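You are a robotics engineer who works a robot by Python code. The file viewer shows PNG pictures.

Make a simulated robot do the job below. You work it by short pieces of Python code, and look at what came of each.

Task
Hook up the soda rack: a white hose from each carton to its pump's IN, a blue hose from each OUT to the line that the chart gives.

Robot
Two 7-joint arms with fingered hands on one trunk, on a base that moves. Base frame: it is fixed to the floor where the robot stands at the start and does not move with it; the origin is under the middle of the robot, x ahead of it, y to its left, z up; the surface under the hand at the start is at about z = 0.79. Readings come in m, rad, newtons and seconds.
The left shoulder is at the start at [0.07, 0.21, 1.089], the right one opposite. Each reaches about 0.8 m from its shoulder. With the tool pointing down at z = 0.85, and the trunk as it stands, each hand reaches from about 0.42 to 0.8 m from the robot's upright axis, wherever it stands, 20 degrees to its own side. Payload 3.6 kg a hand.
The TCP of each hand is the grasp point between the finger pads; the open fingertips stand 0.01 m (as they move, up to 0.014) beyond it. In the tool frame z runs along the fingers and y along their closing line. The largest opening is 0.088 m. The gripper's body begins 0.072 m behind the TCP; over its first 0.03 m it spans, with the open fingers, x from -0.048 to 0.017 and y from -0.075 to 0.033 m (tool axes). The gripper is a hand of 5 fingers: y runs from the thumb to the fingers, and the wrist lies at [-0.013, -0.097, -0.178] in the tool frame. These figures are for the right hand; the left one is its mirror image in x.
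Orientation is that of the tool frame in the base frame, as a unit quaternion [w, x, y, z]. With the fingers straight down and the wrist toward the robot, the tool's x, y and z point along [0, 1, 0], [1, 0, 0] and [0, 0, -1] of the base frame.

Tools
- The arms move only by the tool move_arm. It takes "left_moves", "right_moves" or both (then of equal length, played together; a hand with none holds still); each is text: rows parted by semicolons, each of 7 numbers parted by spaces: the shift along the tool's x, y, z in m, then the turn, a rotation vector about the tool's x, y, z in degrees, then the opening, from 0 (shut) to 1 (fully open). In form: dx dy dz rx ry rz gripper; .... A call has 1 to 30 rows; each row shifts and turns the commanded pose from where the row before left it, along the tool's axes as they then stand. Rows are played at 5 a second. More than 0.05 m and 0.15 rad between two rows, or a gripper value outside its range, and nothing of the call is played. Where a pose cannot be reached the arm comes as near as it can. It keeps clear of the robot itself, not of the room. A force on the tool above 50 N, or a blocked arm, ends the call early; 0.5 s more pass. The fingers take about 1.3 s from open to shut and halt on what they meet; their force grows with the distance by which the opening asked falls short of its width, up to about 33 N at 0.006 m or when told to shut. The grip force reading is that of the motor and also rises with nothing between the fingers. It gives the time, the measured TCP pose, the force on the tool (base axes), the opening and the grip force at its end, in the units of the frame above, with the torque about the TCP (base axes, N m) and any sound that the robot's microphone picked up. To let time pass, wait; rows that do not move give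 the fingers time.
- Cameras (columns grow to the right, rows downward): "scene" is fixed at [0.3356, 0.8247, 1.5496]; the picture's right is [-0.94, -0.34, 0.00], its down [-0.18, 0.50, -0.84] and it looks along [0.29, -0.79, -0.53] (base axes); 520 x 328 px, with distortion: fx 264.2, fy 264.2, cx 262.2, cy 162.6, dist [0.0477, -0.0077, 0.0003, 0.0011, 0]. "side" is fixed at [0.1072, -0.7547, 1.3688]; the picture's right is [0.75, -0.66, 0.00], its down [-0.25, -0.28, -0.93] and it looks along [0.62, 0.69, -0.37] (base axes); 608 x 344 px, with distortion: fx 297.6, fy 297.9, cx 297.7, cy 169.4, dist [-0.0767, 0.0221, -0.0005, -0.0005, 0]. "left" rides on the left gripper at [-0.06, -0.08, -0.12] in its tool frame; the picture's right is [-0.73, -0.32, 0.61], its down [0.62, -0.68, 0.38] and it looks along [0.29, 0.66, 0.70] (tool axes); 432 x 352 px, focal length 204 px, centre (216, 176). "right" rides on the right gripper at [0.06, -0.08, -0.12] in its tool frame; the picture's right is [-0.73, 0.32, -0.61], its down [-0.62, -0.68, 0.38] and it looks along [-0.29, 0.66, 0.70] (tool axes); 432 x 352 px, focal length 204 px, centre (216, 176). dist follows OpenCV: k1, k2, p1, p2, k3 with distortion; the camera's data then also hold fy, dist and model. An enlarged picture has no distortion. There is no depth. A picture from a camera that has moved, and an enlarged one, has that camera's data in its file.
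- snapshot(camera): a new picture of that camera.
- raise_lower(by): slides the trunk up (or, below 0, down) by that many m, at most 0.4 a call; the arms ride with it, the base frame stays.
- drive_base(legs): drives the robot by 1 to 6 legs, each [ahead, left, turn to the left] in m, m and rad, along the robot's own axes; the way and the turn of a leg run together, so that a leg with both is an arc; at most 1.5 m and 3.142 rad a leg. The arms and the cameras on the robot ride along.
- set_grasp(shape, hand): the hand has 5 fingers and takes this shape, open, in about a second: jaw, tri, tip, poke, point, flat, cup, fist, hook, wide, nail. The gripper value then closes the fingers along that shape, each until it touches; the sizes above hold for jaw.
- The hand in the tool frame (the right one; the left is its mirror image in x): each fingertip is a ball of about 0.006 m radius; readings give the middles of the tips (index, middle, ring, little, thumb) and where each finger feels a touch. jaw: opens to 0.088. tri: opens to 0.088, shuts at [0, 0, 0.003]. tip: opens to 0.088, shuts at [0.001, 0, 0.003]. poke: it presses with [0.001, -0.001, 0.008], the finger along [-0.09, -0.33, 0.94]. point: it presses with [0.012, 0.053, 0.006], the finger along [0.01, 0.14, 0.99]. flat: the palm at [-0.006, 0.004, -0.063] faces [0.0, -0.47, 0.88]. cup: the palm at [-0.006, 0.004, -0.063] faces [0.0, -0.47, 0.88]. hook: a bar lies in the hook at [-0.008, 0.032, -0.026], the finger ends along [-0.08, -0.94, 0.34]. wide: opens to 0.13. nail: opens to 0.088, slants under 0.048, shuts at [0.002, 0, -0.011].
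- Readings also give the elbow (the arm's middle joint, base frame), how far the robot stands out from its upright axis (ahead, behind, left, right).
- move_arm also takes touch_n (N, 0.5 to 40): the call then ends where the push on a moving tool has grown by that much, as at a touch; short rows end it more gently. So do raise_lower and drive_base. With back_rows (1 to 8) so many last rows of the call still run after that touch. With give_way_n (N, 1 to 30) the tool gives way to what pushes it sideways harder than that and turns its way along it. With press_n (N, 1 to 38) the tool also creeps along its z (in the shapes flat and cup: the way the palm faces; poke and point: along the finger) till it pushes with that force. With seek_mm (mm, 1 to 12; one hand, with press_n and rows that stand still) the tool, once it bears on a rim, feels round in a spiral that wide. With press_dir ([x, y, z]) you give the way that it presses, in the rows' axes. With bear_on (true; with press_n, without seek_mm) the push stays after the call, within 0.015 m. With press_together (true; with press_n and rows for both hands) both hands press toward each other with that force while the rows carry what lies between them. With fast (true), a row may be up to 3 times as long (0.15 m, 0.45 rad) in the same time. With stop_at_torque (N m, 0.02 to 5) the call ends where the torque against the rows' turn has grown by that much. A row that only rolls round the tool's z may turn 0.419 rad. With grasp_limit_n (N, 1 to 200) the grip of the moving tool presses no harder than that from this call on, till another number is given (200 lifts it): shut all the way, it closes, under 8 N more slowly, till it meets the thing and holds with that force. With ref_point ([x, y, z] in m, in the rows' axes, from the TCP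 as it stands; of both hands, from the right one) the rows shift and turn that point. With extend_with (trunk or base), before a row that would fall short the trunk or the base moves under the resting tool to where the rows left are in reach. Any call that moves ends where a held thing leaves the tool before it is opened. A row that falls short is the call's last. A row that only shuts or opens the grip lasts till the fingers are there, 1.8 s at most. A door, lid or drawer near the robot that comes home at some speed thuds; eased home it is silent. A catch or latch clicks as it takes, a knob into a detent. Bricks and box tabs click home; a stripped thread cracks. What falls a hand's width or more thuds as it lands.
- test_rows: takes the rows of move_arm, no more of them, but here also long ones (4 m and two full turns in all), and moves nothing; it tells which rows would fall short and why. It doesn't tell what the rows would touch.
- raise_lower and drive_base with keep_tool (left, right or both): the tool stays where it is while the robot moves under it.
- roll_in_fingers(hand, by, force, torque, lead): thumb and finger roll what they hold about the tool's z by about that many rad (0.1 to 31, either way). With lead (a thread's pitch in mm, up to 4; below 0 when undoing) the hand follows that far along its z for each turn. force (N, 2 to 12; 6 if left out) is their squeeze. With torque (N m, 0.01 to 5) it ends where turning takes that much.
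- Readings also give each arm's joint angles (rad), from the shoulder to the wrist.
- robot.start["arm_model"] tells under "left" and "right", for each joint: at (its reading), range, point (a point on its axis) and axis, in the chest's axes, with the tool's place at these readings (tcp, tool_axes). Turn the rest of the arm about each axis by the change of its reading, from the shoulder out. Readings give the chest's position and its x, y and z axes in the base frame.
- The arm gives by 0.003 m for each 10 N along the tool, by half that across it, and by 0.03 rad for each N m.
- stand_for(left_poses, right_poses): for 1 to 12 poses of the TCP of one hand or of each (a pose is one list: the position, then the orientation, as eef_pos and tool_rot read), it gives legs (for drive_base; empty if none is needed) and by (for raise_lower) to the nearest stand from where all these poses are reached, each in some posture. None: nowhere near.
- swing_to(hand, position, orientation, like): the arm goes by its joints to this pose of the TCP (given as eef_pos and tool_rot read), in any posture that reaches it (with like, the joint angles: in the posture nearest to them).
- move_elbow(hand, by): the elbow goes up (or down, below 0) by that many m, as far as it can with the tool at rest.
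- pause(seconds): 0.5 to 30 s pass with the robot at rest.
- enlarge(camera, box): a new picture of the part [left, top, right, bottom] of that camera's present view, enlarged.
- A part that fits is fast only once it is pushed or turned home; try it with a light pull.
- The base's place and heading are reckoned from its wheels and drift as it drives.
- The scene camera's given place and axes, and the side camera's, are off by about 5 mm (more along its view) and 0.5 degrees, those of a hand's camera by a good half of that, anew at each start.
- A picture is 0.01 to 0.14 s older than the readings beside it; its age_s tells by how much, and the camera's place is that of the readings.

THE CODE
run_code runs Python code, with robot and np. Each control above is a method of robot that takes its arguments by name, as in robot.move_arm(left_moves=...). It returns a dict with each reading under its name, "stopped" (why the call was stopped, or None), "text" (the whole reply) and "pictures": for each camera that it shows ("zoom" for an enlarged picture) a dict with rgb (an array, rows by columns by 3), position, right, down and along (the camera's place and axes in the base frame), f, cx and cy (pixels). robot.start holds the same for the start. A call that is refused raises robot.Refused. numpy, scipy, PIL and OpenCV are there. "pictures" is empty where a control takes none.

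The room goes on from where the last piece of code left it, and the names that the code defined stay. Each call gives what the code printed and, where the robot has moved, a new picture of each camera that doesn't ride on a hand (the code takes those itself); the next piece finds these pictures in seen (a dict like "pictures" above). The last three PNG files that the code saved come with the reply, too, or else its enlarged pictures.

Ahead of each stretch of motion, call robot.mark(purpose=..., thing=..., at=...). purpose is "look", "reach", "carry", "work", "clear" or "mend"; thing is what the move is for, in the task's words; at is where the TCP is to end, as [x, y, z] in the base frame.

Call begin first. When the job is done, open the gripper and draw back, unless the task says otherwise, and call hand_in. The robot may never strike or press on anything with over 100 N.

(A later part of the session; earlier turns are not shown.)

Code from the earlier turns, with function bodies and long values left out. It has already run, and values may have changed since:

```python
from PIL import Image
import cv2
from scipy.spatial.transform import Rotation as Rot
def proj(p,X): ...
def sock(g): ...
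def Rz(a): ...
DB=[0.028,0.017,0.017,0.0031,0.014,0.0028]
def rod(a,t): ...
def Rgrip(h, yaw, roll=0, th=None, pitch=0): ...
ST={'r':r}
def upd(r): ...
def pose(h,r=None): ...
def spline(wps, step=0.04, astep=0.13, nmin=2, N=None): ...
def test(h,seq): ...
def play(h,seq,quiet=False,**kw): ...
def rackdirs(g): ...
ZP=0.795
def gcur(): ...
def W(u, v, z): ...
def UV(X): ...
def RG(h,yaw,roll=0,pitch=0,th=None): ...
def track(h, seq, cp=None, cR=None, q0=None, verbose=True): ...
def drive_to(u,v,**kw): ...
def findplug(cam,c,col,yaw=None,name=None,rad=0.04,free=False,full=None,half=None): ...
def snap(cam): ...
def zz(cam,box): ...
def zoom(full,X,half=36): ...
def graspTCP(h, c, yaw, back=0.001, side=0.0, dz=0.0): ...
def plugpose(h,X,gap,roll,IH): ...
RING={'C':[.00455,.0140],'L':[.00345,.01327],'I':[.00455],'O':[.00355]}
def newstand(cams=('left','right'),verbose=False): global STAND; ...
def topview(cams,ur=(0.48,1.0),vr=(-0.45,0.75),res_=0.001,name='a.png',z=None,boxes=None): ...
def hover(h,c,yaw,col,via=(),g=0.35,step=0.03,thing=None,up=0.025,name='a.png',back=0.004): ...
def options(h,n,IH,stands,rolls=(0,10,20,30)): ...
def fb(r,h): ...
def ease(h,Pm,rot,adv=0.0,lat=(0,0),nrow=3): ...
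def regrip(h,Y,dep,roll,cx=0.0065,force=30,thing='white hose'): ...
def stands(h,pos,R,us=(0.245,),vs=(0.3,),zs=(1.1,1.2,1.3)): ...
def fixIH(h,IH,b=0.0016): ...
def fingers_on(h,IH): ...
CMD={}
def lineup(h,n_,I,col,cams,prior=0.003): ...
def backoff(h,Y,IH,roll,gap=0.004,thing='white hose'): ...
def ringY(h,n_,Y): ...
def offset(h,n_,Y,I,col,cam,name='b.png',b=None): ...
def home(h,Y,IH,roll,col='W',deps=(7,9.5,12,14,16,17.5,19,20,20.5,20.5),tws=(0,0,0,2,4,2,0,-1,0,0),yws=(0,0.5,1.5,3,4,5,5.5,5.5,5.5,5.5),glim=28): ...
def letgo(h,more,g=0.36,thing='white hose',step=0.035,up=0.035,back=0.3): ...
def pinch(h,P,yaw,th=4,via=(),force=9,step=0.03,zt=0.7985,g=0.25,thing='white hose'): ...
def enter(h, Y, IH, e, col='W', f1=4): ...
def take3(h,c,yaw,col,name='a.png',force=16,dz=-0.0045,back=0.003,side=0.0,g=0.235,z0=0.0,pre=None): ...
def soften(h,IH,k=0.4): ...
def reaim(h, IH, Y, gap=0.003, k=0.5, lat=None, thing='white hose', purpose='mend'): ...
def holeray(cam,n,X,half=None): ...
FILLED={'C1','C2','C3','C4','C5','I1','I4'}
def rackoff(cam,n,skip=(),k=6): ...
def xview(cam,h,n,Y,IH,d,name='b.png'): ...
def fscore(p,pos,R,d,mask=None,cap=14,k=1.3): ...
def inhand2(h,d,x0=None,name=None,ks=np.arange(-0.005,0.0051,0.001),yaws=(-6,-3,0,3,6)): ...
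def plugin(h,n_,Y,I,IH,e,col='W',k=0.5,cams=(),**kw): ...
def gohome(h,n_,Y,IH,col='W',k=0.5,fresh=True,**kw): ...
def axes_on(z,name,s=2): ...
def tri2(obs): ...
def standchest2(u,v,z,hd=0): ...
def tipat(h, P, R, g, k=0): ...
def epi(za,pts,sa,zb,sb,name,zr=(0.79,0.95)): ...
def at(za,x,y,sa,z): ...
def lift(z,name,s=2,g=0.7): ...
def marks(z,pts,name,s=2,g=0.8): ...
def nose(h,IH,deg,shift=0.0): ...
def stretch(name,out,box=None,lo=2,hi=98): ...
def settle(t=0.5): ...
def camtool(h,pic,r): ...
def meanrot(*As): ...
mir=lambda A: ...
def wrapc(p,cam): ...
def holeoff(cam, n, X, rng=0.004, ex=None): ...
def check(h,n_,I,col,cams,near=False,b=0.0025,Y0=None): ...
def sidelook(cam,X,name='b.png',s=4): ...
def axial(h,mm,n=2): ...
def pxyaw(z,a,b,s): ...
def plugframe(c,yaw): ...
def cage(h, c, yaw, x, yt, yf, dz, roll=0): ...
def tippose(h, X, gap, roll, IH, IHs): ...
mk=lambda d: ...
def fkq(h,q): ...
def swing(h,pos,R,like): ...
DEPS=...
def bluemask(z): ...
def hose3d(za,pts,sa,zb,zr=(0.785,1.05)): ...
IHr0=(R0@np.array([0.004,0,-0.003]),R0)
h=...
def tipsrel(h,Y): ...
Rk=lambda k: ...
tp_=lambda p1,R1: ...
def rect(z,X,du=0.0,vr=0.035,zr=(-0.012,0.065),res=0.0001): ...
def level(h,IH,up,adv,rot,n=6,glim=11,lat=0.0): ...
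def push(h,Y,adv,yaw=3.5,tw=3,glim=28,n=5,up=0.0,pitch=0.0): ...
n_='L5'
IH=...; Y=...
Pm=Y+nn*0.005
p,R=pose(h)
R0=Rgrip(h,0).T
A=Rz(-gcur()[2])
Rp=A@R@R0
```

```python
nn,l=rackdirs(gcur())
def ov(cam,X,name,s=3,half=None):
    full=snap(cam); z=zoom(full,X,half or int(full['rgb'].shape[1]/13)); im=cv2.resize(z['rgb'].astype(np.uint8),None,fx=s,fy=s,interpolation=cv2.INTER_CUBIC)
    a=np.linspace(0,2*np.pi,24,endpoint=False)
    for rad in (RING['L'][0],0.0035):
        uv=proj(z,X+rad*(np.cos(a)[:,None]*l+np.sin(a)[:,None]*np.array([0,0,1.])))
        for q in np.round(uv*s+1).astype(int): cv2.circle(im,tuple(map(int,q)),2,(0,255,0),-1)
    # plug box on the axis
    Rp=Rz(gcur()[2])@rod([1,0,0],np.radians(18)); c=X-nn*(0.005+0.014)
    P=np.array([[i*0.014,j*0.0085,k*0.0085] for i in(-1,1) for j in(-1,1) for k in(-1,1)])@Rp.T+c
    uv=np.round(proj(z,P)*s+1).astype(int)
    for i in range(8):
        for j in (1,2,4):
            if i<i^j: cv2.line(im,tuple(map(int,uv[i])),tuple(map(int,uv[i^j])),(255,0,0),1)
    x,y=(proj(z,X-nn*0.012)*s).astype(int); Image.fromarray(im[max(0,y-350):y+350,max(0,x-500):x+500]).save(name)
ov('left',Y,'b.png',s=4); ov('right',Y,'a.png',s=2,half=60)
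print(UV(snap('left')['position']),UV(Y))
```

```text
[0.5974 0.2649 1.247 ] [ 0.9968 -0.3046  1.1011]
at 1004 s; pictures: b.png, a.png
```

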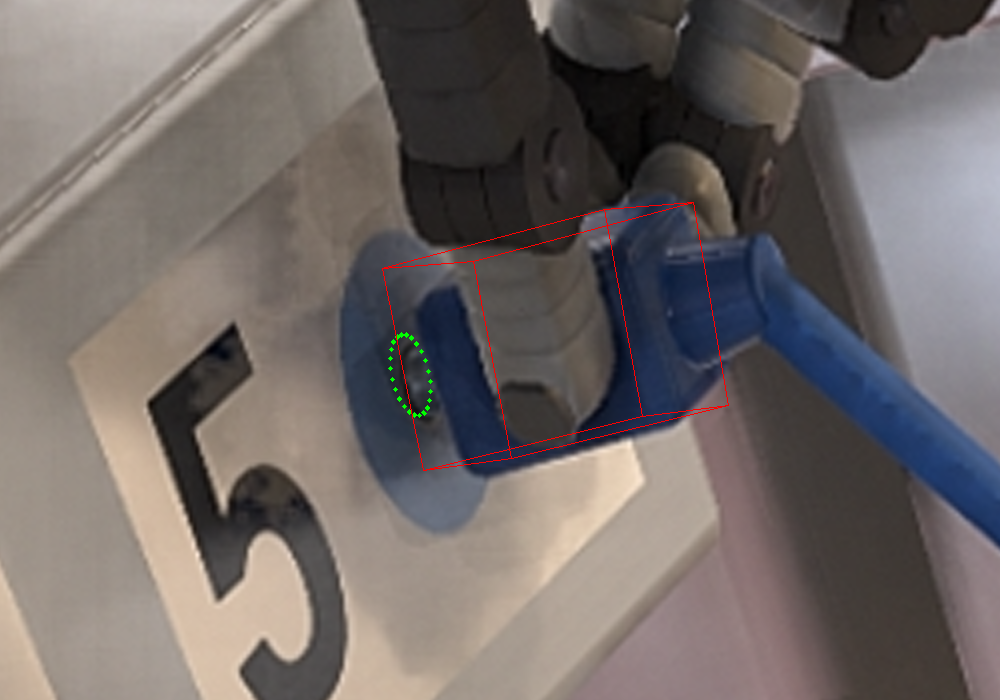

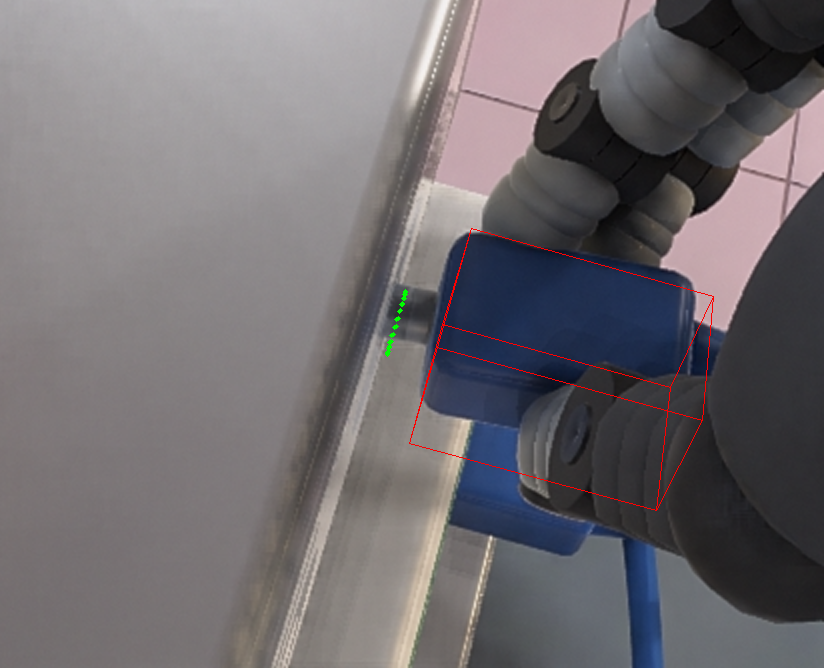

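```python
Y=Y-l*0.0015; Pm=Y+nn*0.005
IH2=regrip(h,Y,0.009,12,cx=0.0045,force=28,thing='blue hose')
tipsrel(h,Y); ov('left',Y,'b.png',s=4); ov('right',Y,'a.png',s=2,half=60)
```

```text
r t1006.5 at [ 0.9733 -0.3022  1.1012] F [-0.4 -0.1 -0.1] w 0.0291 gf 0.0 q [ 1.71  0.52 -1.98  0.87  1.28 -1.19  2.23] chest z 1.288 
   off aim [ 0.7  4.5 -2.8] [-0.28 -0.22  0.32]
r t1008.4 at [ 0.9729 -0.3022  1.1018] F [ 1.1 -0.   0.2] w 0.0161 gf 28.1 q [ 1.71  0.52 -1.98  0.86  1.28 -1.19  2.23] chest z 1.288 
    {'right_touch': [[6, 14, 4], [-8, 13, 3], None, None, [0, -4, 1]]}
   tips [0.006, 0.0164, 0.0031] [-0.008, 0.0159, 0.0029] [0.0004, -0.008, 0.0008]
tips [[-17.1, -12.1, -2.6], [-29.6, -10.4, -8.6], [-23.3, 11.9, 1.9]]
touch [[-16.5, -9.5, -3.0], [-29.6, -7.6, -7.8], None, None, [-23.9, 8.1, 0.5]]
(array([ 0.0674, -0.5664,  0.2   ]), array([-0.0269, -0.0086,  0.0261])) [1.707, 0.518, -1.977, 0.864, 1.281, -1.192, 2.227]
at 1008 s; pictures: scene, side, b.png, a.png
```

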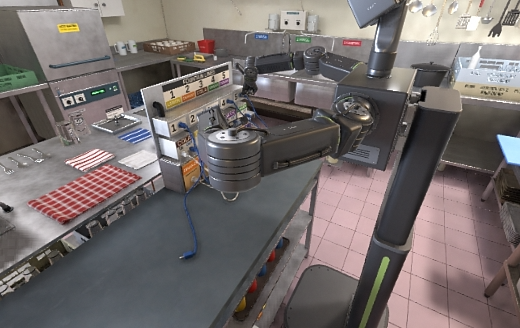

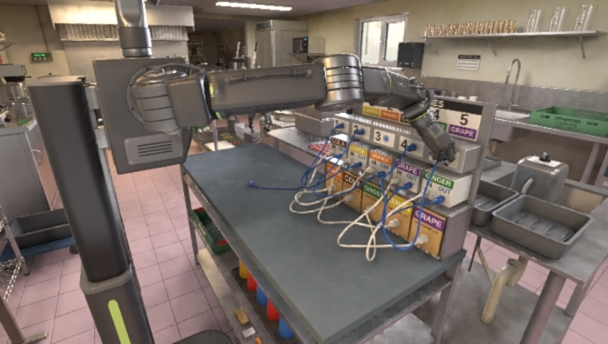

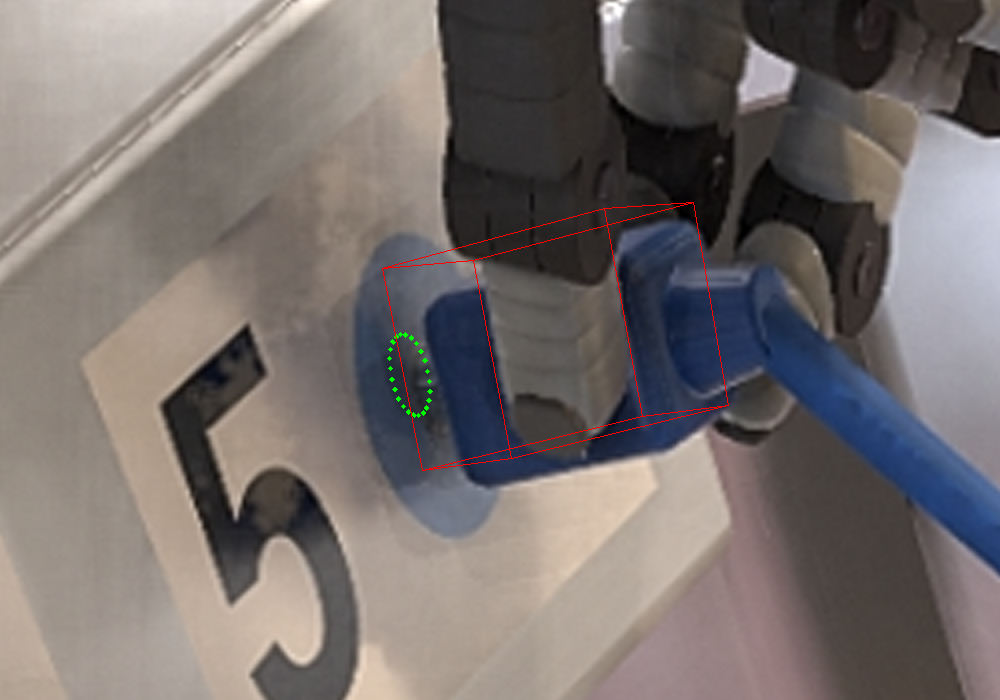

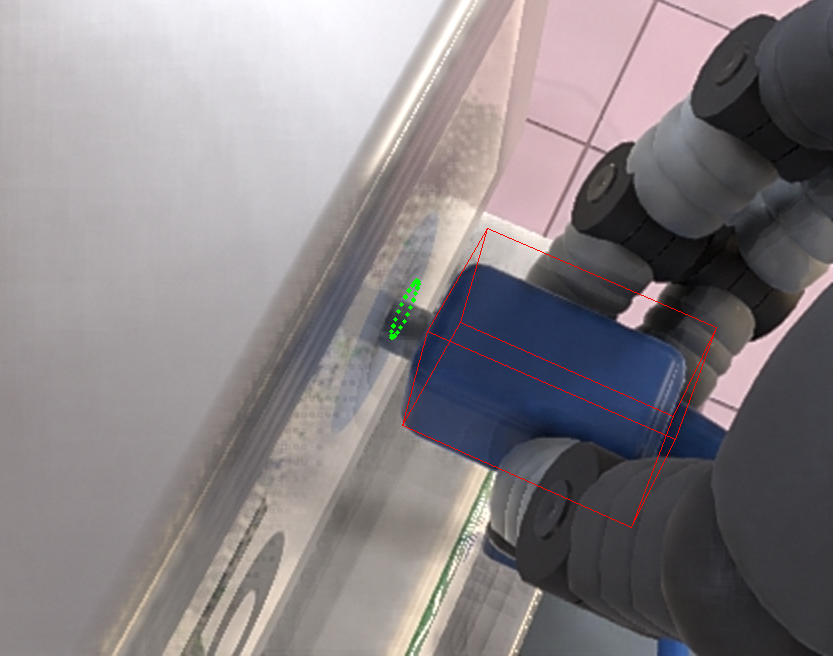

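```python
Y=Y+l*0.0012; Pm=Y+nn*0.005
robot.mark(purpose='work',thing='blue hose',at=(pose(h)[0]+nn*0.005).round(3).tolist())
ok=push(h,Y,10.5,yaw=3.5); print(ok)
ov('left',Y,'b.png',s=4); ov('right',Y,'a.png',s=2,half=60)
```

```text
F [-12.6  -0.5  -0. ] T [ 0.02  0.02 -0.09] gf 28.0 heard None  cam u 0.9818
tips [[-16.4, -14.8, -3.6], [-24.1, -15.7, -8.1], [-22.3, 7.7, -0.4]]
touch [[-16.2, -12.4, -2.8], [-24.0, -11.3, -7.4], None, None, [-22.7, 4.6, -1.7]]
(array([-12.6173,  -0.4639,  -0.01  ]), array([ 0.0173,  0.0057, -0.0809])) [1.67, 0.435, -1.953, 0.695, 1.311, -1.216, 2.196]
False
at 1010 s; pictures: scene, side, b.png, a.png
```

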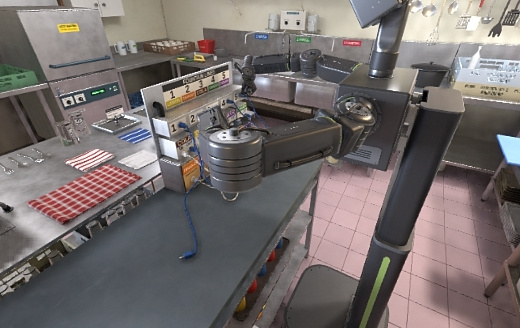

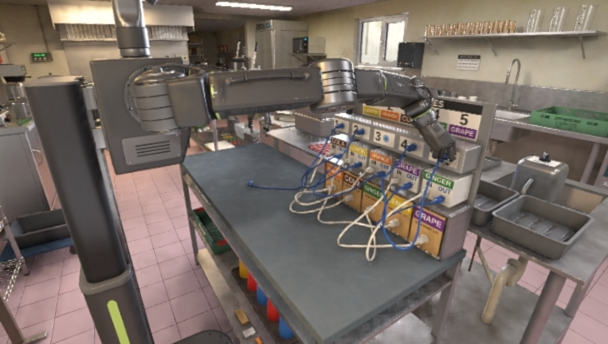

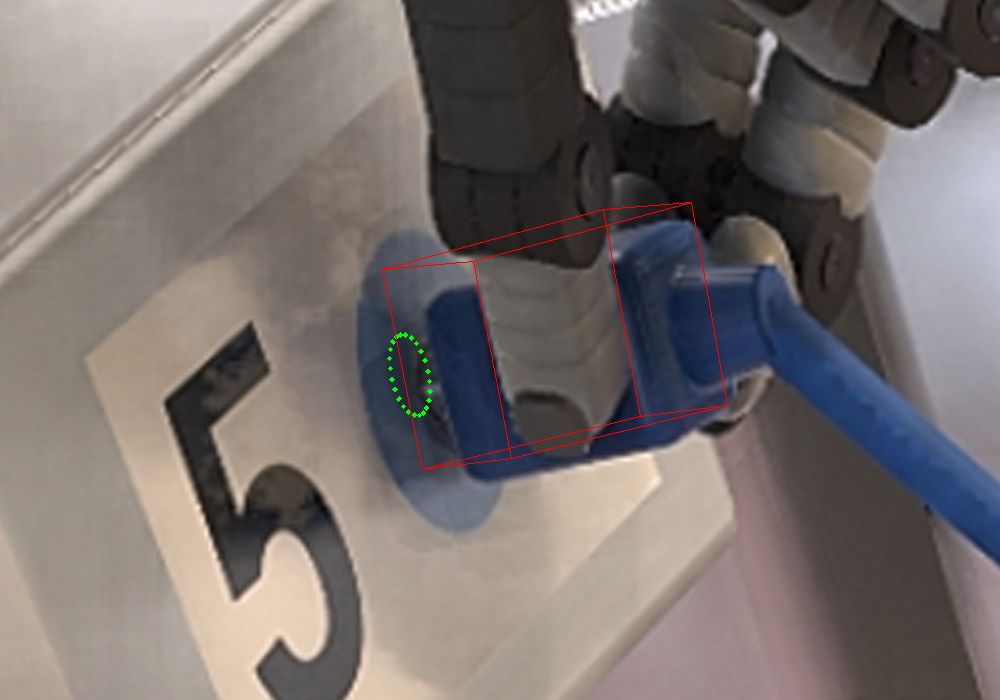

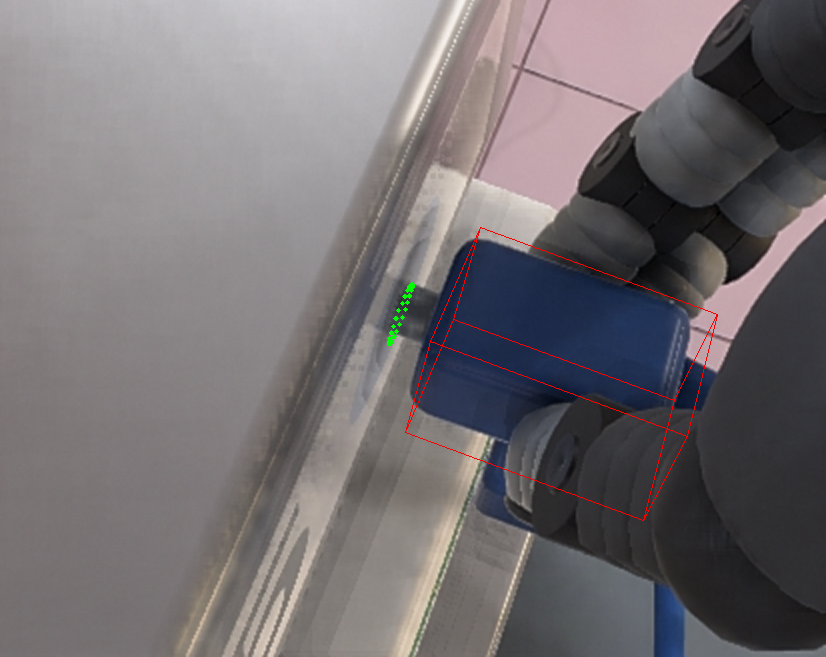

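```python
r=ease(h,Pm,np.array([2,0,-2.0]),adv=5.5); tipsrel(h,Y)
ov('left',Y,'b.png',s=4); ov('right',Y,'a.png',s=2,half=60)
```

```text
F [-13.5  -0.6   2.6] M [ 0.01   0.049 -0.003] heard snap [[2, 13, 2], [-8, 15, 3], None, None, [-4, -4, 1]]
tips [[-12.7, -13.4, -3.1], [-22.1, -12.4, -7.5], [-17.9, 9.1, 0.8]]
touch [[-12.8, -11.1, -2.2], [-21.3, -11.1, -7.1], None, None, [-17.0, 6.3, 0.7]]
(array([-13.5235,  -0.6243,   2.57  ]), array([ 0.0096,  0.0491, -0.003 ])) [1.646, 0.384, -1.925, 0.574, 1.342, -1.22, 2.155]
at 1012 s; pictures: scene, side, b.png, a.png
```

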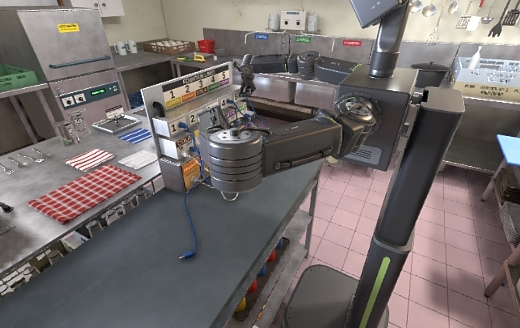

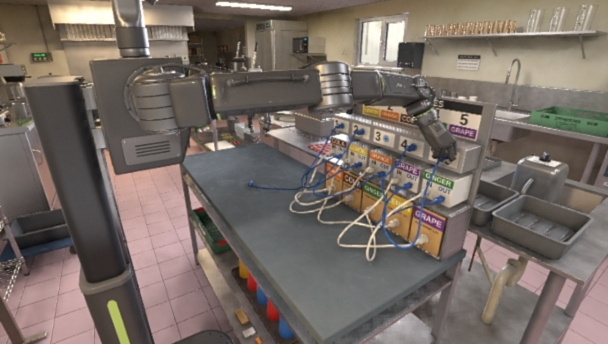

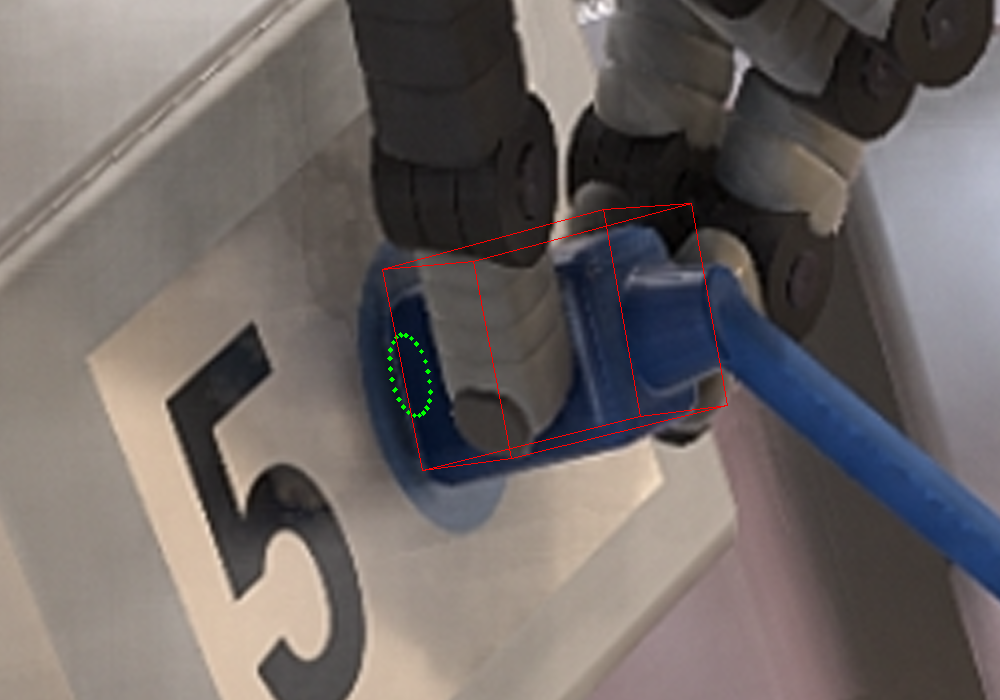

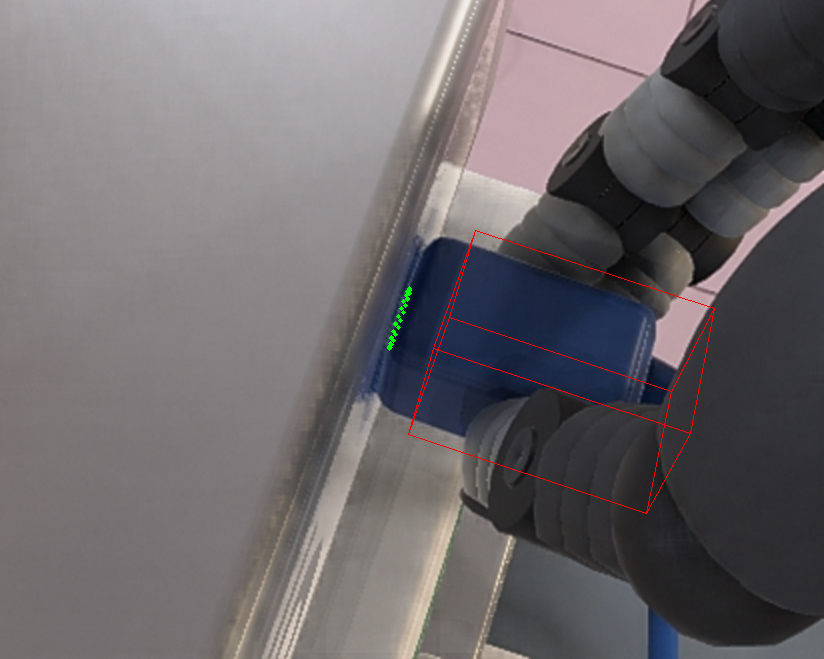

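```python
FILLED.add('L5'); print(sorted(FILLED))
print(findplug('scene',W(0.725,0.46,ZP),'B'))
```

```text
['C1', 'C2', 'C3', 'C4', 'C5', 'I1', 'I2', 'I3', 'I4', 'I5', 'L1', 'L2', 'L4', 'L5', 'O1', 'O2', 'O3', 'O4', 'O5']
plug B scene [0.7227 0.4606 0.7987] yaw 52.0 moved [-2.2  1.   0. ] score 55 
(array([0.7765, 0.3429, 0.7987]), 0.7549435653479368)
at 1012 s; pictures: 4032_zoom.png, 4033_zoom.png
```

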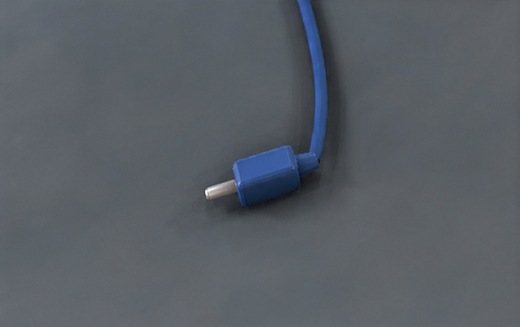

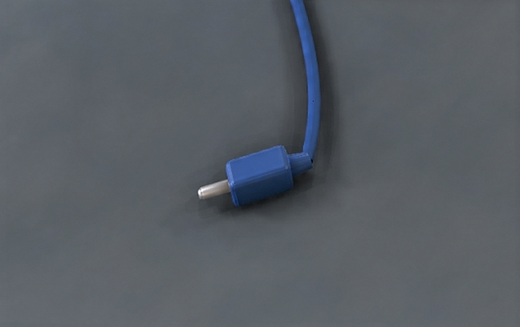

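```python
c,yaw=np.array([0.7765,0.3429,ZP]),0.75494
pg,Rg=graspTCP('right',c,yaw,back=0.004)
stands('right',pg,Rg,us=(0.246,),vs=(0.3,0.35,0.4,0.45,0.5,0.55,0.6,0.65,0.7),zs=(1.15,1.22,1.29))
options('right','L3',IHr0,[(0.246,v,1.29) for v in (0.1,0.15,0.2,0.25,0.3,0.35,0.4)],rolls=(0,12,25))
print(UV(pose('left')[0]))
topview(['scene'],ur=(0.5,1.0),vr=(-0.2,0.65),name='a.png')
```

```text
u 0.246 z 1.15 {0.3: -5, 0.35: -0.31, 0.4: -0.03, 0.45: 0.03, 0.5: 0.05, 0.55: 0.1, 0.6: 0.17, 0.65: 0.23, 0.7: 0.24}
u 0.246 z 1.22 {0.3: -5, 0.35: -5, 0.4: -0.02, 0.45: 0.03, 0.5: 0.05, 0.55: 0.09, 0.6: 0.17, 0.65: 0.27, 0.7: 0.39}
u 0.246 z 1.29 {0.3: -5, 0.35: -5, 0.4: 0.03, 0.45: 0.07, 0.5: 0.09, 0.55: 0.14, 0.6: 0.22, 0.65: 0.32, 0.7: 0.45}
(0.246, 0.1, 1.29) {0: [0.12, -5], 12: [0.21, 0.2], 25: [0.31, 0.25]}
(0.246, 0.15, 1.29) {0: [0.13, 0.16], 12: [0.23, 0.24], 25: [0.32, 0.27]}
(0.246, 0.2, 1.29) {0: [0.15, 0.21], 12: [0.23, 0.26], 25: [0.33, 0.25]}
(0.246, 0.25, 1.29) {0: [0.19, 0.25], 12: [0.28, 0.24], 25: [0.36, 0.2]}
(0.246, 0.3, 1.29) {0: [0.22, 0.22], 12: [0.29, 0.18], 25: [0.38, 0.08]}
(0.246, 0.35, 1.29) {0: [0.27, 0.14], 12: [0.34, 0.03], 25: [0.37, -9]}
(0.246, 0.4, 1.29) {0: [0.33, -9], 12: [0.35, -9], 25: [0.25, -9]}
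[0.6644 0.2131 1.1079]
at 1012 s; pictures: a.png
```

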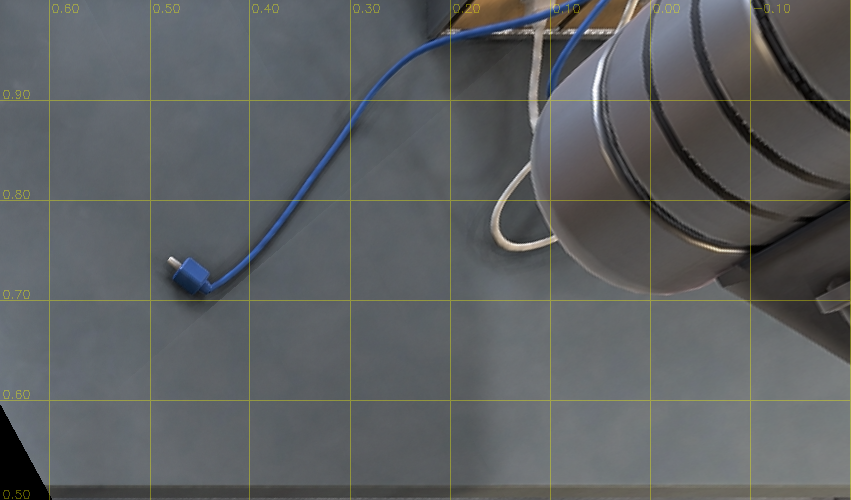

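```python
r=letgo(h,[(W(0.87,-0.29,1.15),RG(h,14,10),0.36),(W(0.77,-0.22,1.11),RG(h,38,4),0.34),(W(0.72,-0.15,1.06),RG(h,50,0),0.33)],thing='blue hose')
if r is not None:
    print(fb(r,h)); sidelook('left',Y,'b.png')
    sidelook('right',Y,'a.png',s=2)
```

```text
margins [16, 16, 24, 21, 24, 24, 26, 25, 27, 25, 26, 22, 18, 16] max step 0.29 end [ 1.85  1.01 -2.18  2.35  0.58 -1.24  2.47]
r t1016.8 at [ 0.7206 -0.1496  1.0571] F [ 0.2 -0.6 -0.3] w 0.0287 gf 0.1 q [ 1.87  1.   -2.24  2.36  0.55 -1.23  2.51] chest z 1.29 
   off aim [ 0.7  0.3 -2.9] [-0.16 -0.15  0.31]
F [ 0.2 -0.6 -0.3] T [-0.    0.01  0.  ] gf 0.1 heard None
at 1017 s; pictures: scene, side, b.png, a.png
```

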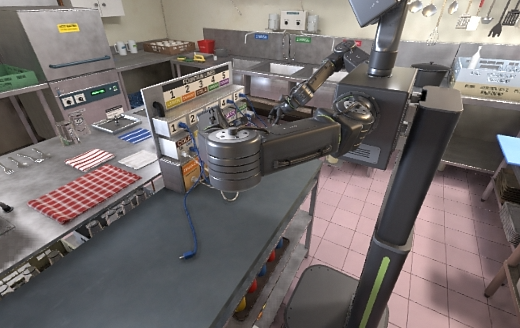

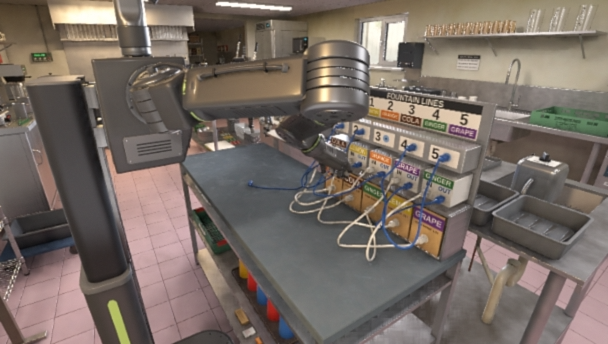

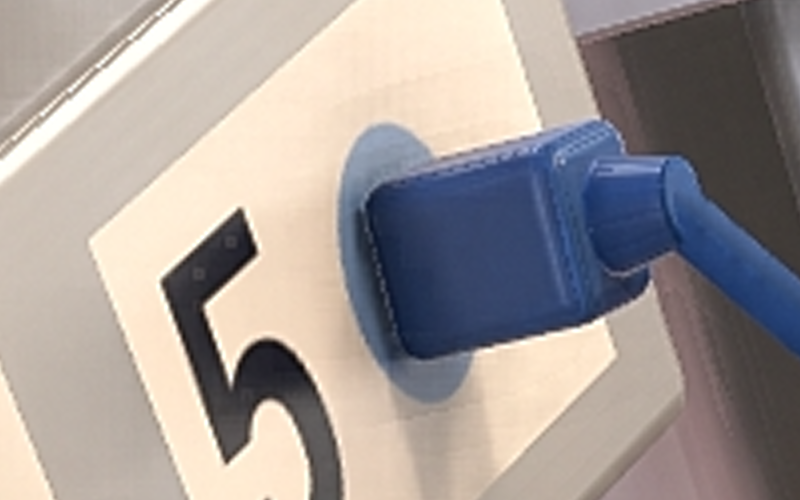

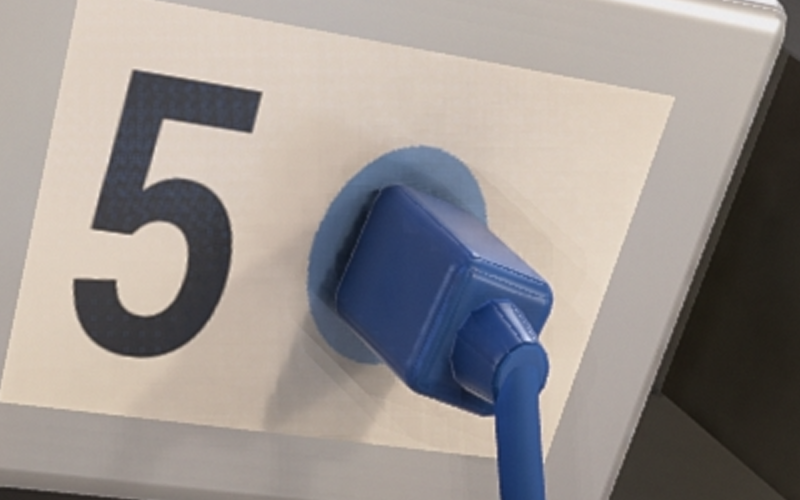

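```python
print(UV(np.array(ST['r']['right_elbow'])),UV(np.array(ST['r']['left_elbow'])))
robot.mark(purpose='reach',thing='blue hose',at=pg.round(3).tolist())
drive_to(0.246,0.64); newstand()
c,yaw=findplug('right',W(0.7227,0.4606,ZP),'B',name='a.png'); c[2]=ZP
```

```text
[ 0.4958 -0.4081  1.3291] [0.4397 0.537  1.3145]
drove [-0.005  0.593] 0 now [0.243 0.638 1.29 ] hd 0.0025 [0.3258, 0.5957, -0.152] t 1020.5 
left []
right ['L3']
stand 14 rack moved [ 1.5 -4.3  2.4] base at [0.243 0.643 1.29 ]
plug B right [0.7183 0.457  0.7987] yaw 52.2 moved [-4.9 -2.9  0. ] score 57
at 1020 s; pictures: scene, side, a.png
```

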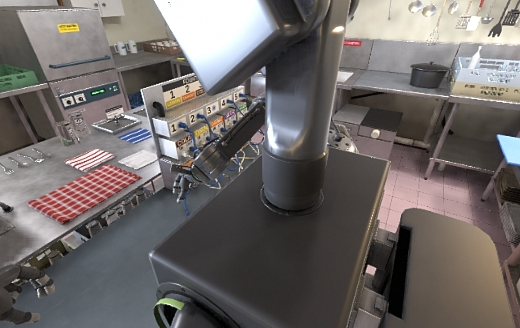

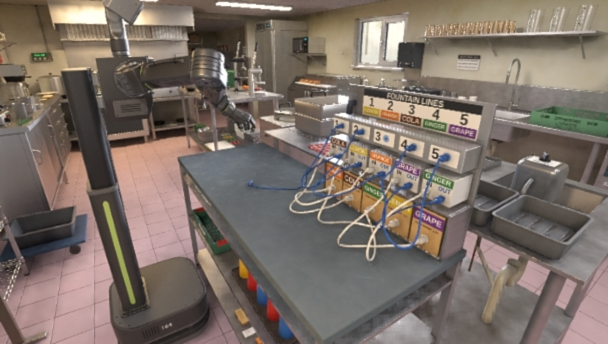

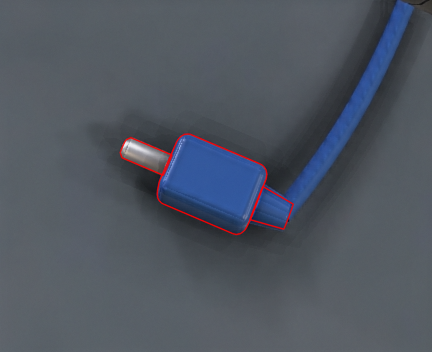

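```python
pg,Rg=graspTCP(h,c,yaw,back=0.004)
res=hover(h,c,yaw,'B',[(pg+[0,0,0.09],Rg,0.33)],back=0.004,g=0.33); print(res)
```

```text
margins [17, 19, 22, 23, 25, 27, 29, 31, 32, 31] max step 0.15 end [ 1.08  0.81 -2.04  1.83 -0.02 -1.05  2.69]
r t1022.9 at [0.7161 0.4556 0.8286] F [ 0.1 -1.1  0. ] w 0.0287 gf 0.0 q [ 1.03  0.82 -1.98  1.83 -0.03 -1.06  2.64] chest z 1.291 
   off aim [1.5 2.3 0.1] [-0.02  0.09  0.15]
refit [0.7187 0.4585 0.7987] yaw 52.0 moved [0.6 1.4 0. ] score 47
(array([0.7724, 0.3367, 0.7987]), 0.7559170964735431, 46.68834735821394)
at 1023 s; pictures: scene, side, a.png
```

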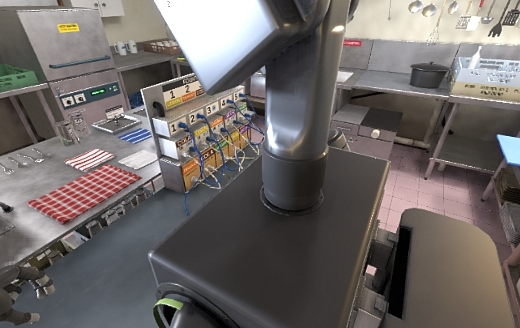

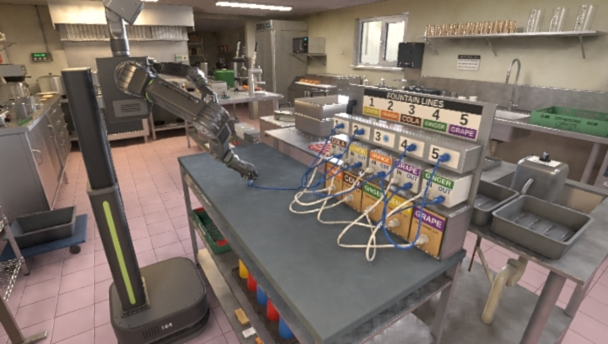

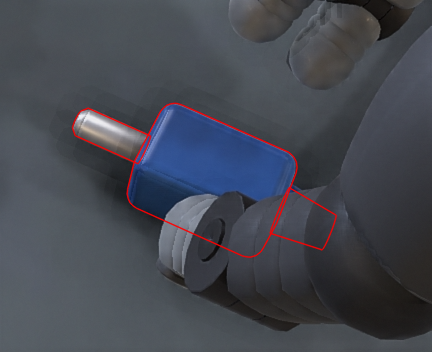

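```python
c,yaw=res[0].copy(),res[1]; c[2]=ZP
I=take3(h,c,yaw,'B',back=0.0035,force=20); print(fb(ST['r'],h))
```

```text
r t1025.4 at [0.7156 0.4532 0.8026] F [ 2.6 -2.1 10.7] w 0.0163 gf 0.1 q [ 0.97  0.78 -1.96  1.73 -0.08 -1.03  2.68] chest z 1.291 
    {'right_touch': [None, [-10, 11, 9], None, None, [0, -10, 3]]}
   off aim [-0.3 -1.8  3.6] [-0.5  -0.31 -0.13]
in hand: c [ 4.6  3.8 -2.7] rot [ 3.4 -0.3  2.3] scores [92, 53, 74, 72, 91]
   depth bias vs table 1.4
   tips in plug frame (index,middle,thumb) [[3.7, -16.1, 4.9], [-10.1, -15.9, -0.5], [-3.2, 11.8, 1.5]]
F [ 2.2 -1.6  9.4] T [-0.17 -0.1   0.03] gf 0.1 heard None
at 1026 s; pictures: scene, side, a.png
```

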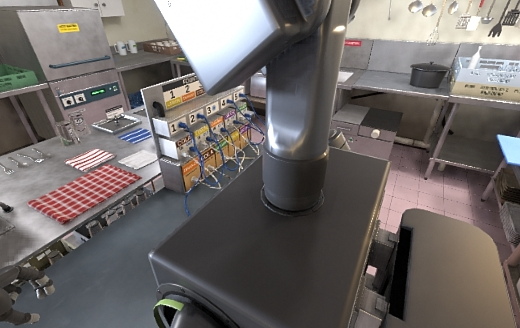

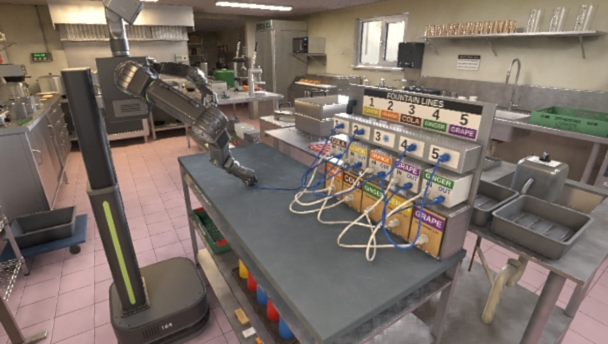

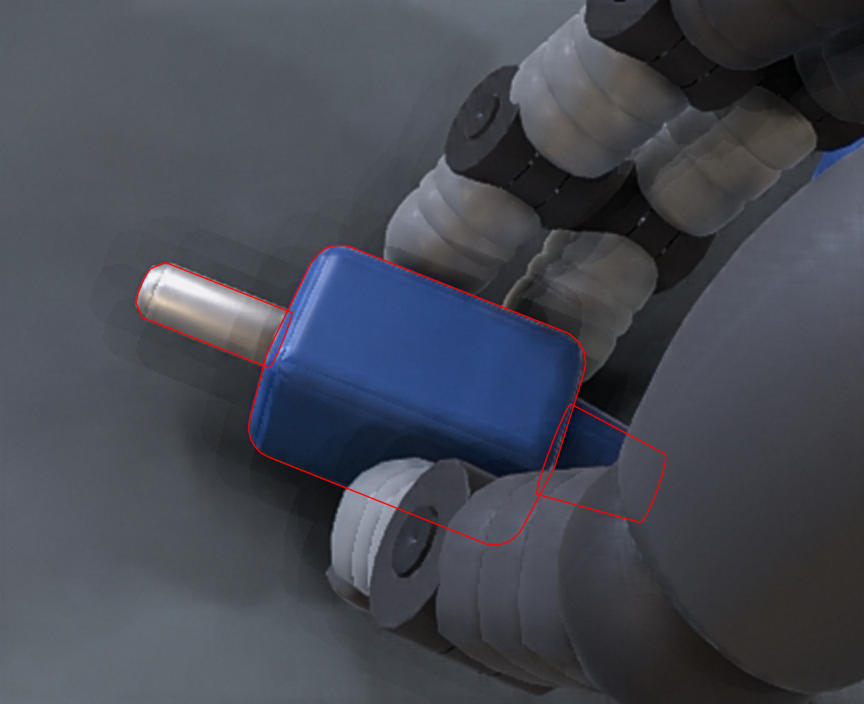

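```python
r=upd(robot.pause(seconds=0.5)); print(fb(r,h), r[h+'_touch'])
I=inhand2(h,DB,x0=I,name='a.png'); fingers_on(h,fixIH(h,I,0.0015))
```

```text
F [ 2.7 -1.6  9.8] T [-0.07 -0.07  0.05] gf 20.5 heard None  [[0.0072, 0.0076, 0.0025], [-0.009, 0.0093, 0.0051], None, None, [0.0006, -0.0089, 0.002]]
in hand: c [ 4.1  3.3 -2.6] rot [2.6 0.5 2.2] scores [91, 90, 91, 72, 55]
   tips in plug frame (index,middle,thumb) [[3.6, -13.6, 3.5], [-10.4, -15.1, -0.9], [-3.9, 11.1, 1.4]]
at 1026 s; pictures: scene, side, a.png
```

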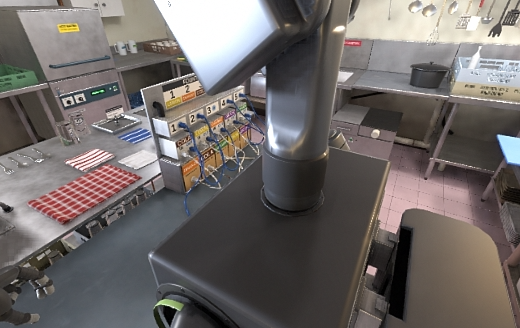

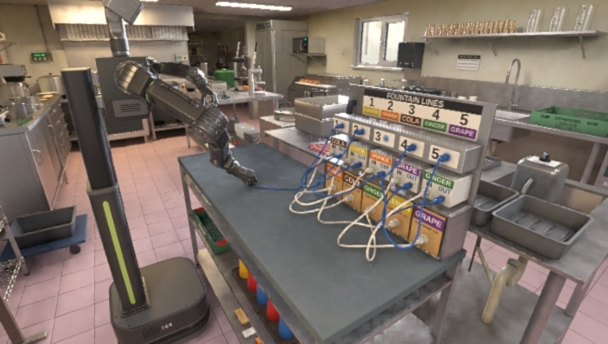

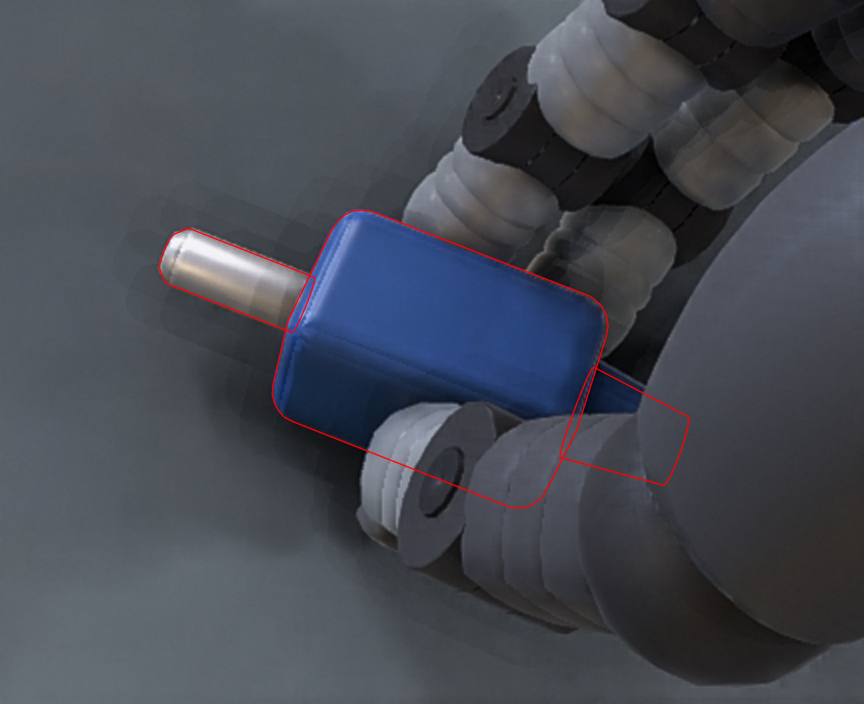

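```python
p,R=pose(h)
IHs=fixIH(h,(I[0],soften(h,I,0.6)[1]),0.0015); X=sock(gcur())['L3']
seq=[(CMD[h],R,0)]+spline([(p+[0,0,0.002],R,0),(p+[0,0,0.03],R,0),(W(0.725,0.445,0.93),RG(h,44,2),0),(W(0.745,0.42,1.03),RG(h,30,6),0),(W(0.76,0.40,1.11),RG(h,20,10),0)],step=0.03,astep=0.13)
track(h,seq); t=test(h,seq); print(t[:200])
if t.startswith('every'):
    robot.mark(purpose='carry',thing='blue hose',at=plugpose(h,X,-0.014,12,IHs)[0].round(3).tolist())
    r=play(h,seq); print(fb(r,h))
    z=zz('side',[220,90,480,260]); Image.fromarray(cv2.resize(z['rgb'].astype(np.uint8),None,fx=2,fy=2,interpolation=cv2.INTER_CUBIC)).save('b.png')
    I=inhand2(h,DB,x0=I,name='a.png'); fingers_on(h,fixIH(h,I,0.0015))
```

```text
margins [28, 29, 32, 30, 26, 23, 21, 20, 18, 17, 16, 15, 15, 15] max step 0.16 end [ 2.16  0.88 -2.34  2.13  1.08 -1.26  2.73]
every row is in reach
right fingertips at the last pose, as now bent (base frame): [[0.814, 0.262, 1.107], [0.801, 0.259, 1.102], [0.764, 0.262, 1.144], [0.754, 0.261, 1.144], [0.802, 0.284, 1.11]]
r t1029.9 at [0.7585 0.3981 1.1088] F [-0.7 -0.2 -0.1] w 0.0105 gf 14.4 q [ 1.95  0.99 -2.06  2.14  1.02 -1.42  2.65] chest z 1.29 
    {'right_touch': [[7, 7, 3], [-8, 8, 4], None, None, [-2, -10, 2]]}
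   off aim [-1.8 -1.7 -1.2] [ 0.52  0.09 -0.41]
F [-0.7 -0.2 -0.1] T [-0.02 -0.    0.01] gf 14.4 heard None 
in hand: c [ 4.5  3.  -4.6] rot [ 2.4 -1.9  4.5] scores [94, 94, 95, 79, 95]
   tips in plug frame (index,middle,thumb) [[3.6, -11.6, 6.7], [-10.7, -12.5, 0.6], [-3.3, 12.1, 3.0]]
at 1030 s; pictures: scene, side, b.png, a.png
```

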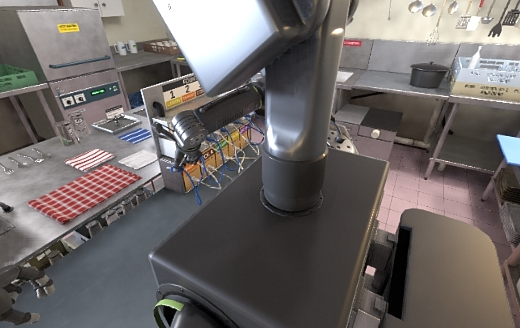

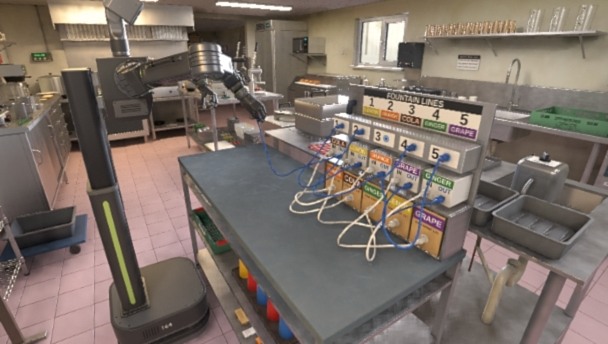

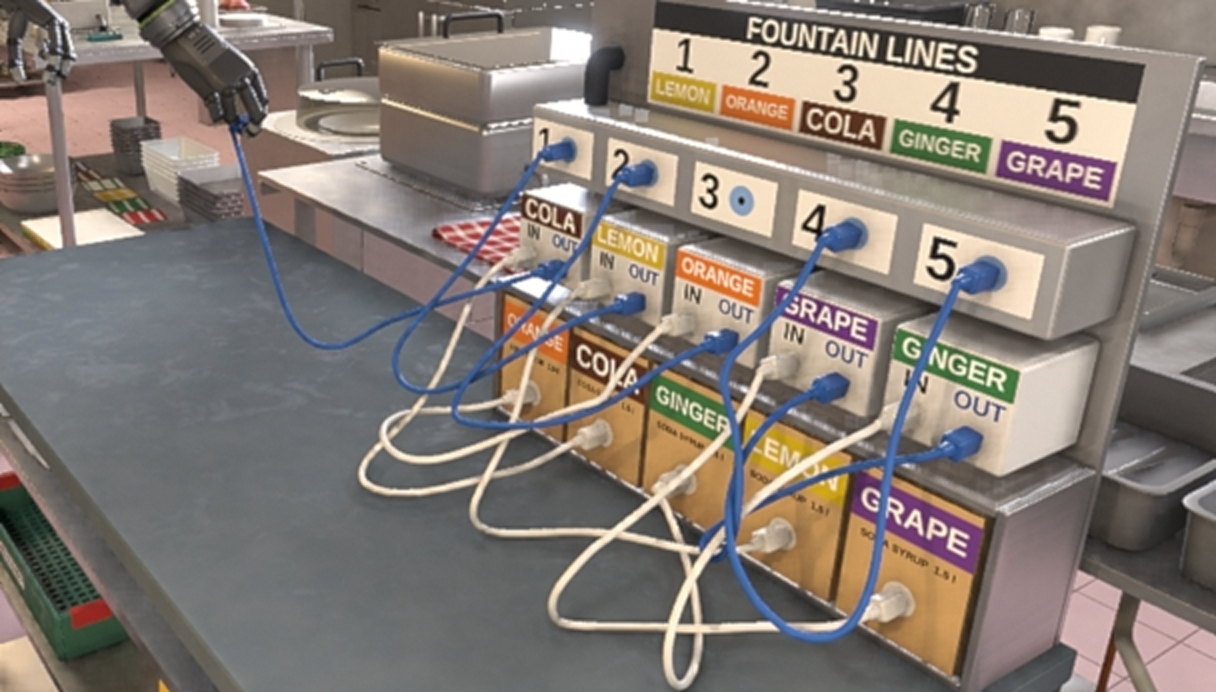

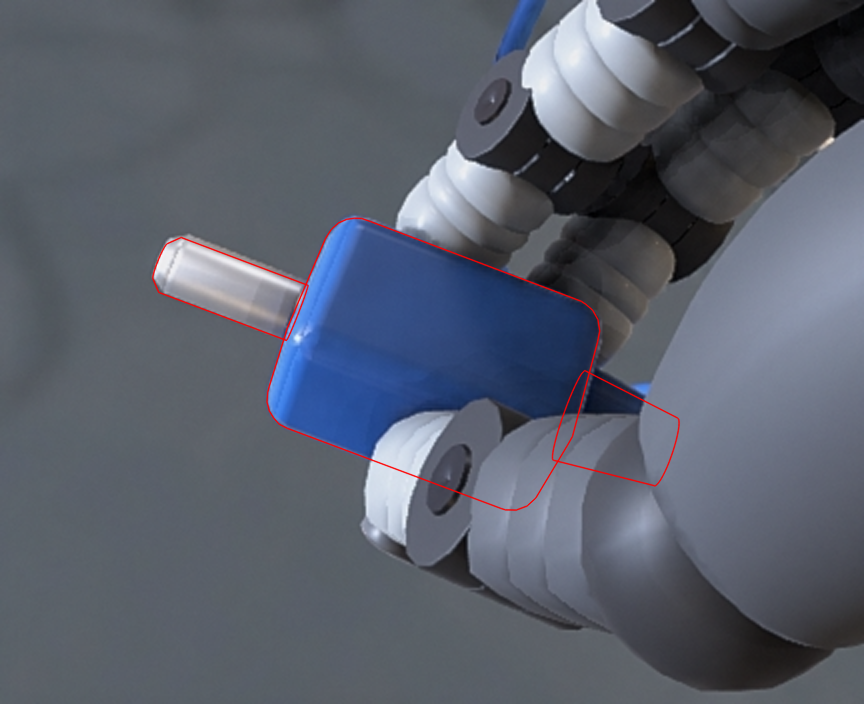

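```python
r=ST['r']; print(r[h+'_fingertips'], r[h+'_touch'])
p,R=pose(h); sidelook('left',p,'b.png'); sidelook('side',p,'c.png',s=6)
print(snap('left')['position'])
```

```text
[[0.0081, 0.0093, 0.0036], [-0.0074, 0.011, 0.0032], [-0.0207, -0.0041, -0.0548], [-0.0312, -0.0043, -0.0589], [-0.0009, -0.0139, 0.0024]] [[0.0071, 0.007, 0.0027], [-0.0078, 0.0082, 0.0036], None, None, [-0.002, -0.0102, 0.0018]]
[0.7072 0.7583 1.247 ]
at 1030 s; pictures: b.png, c.png
```

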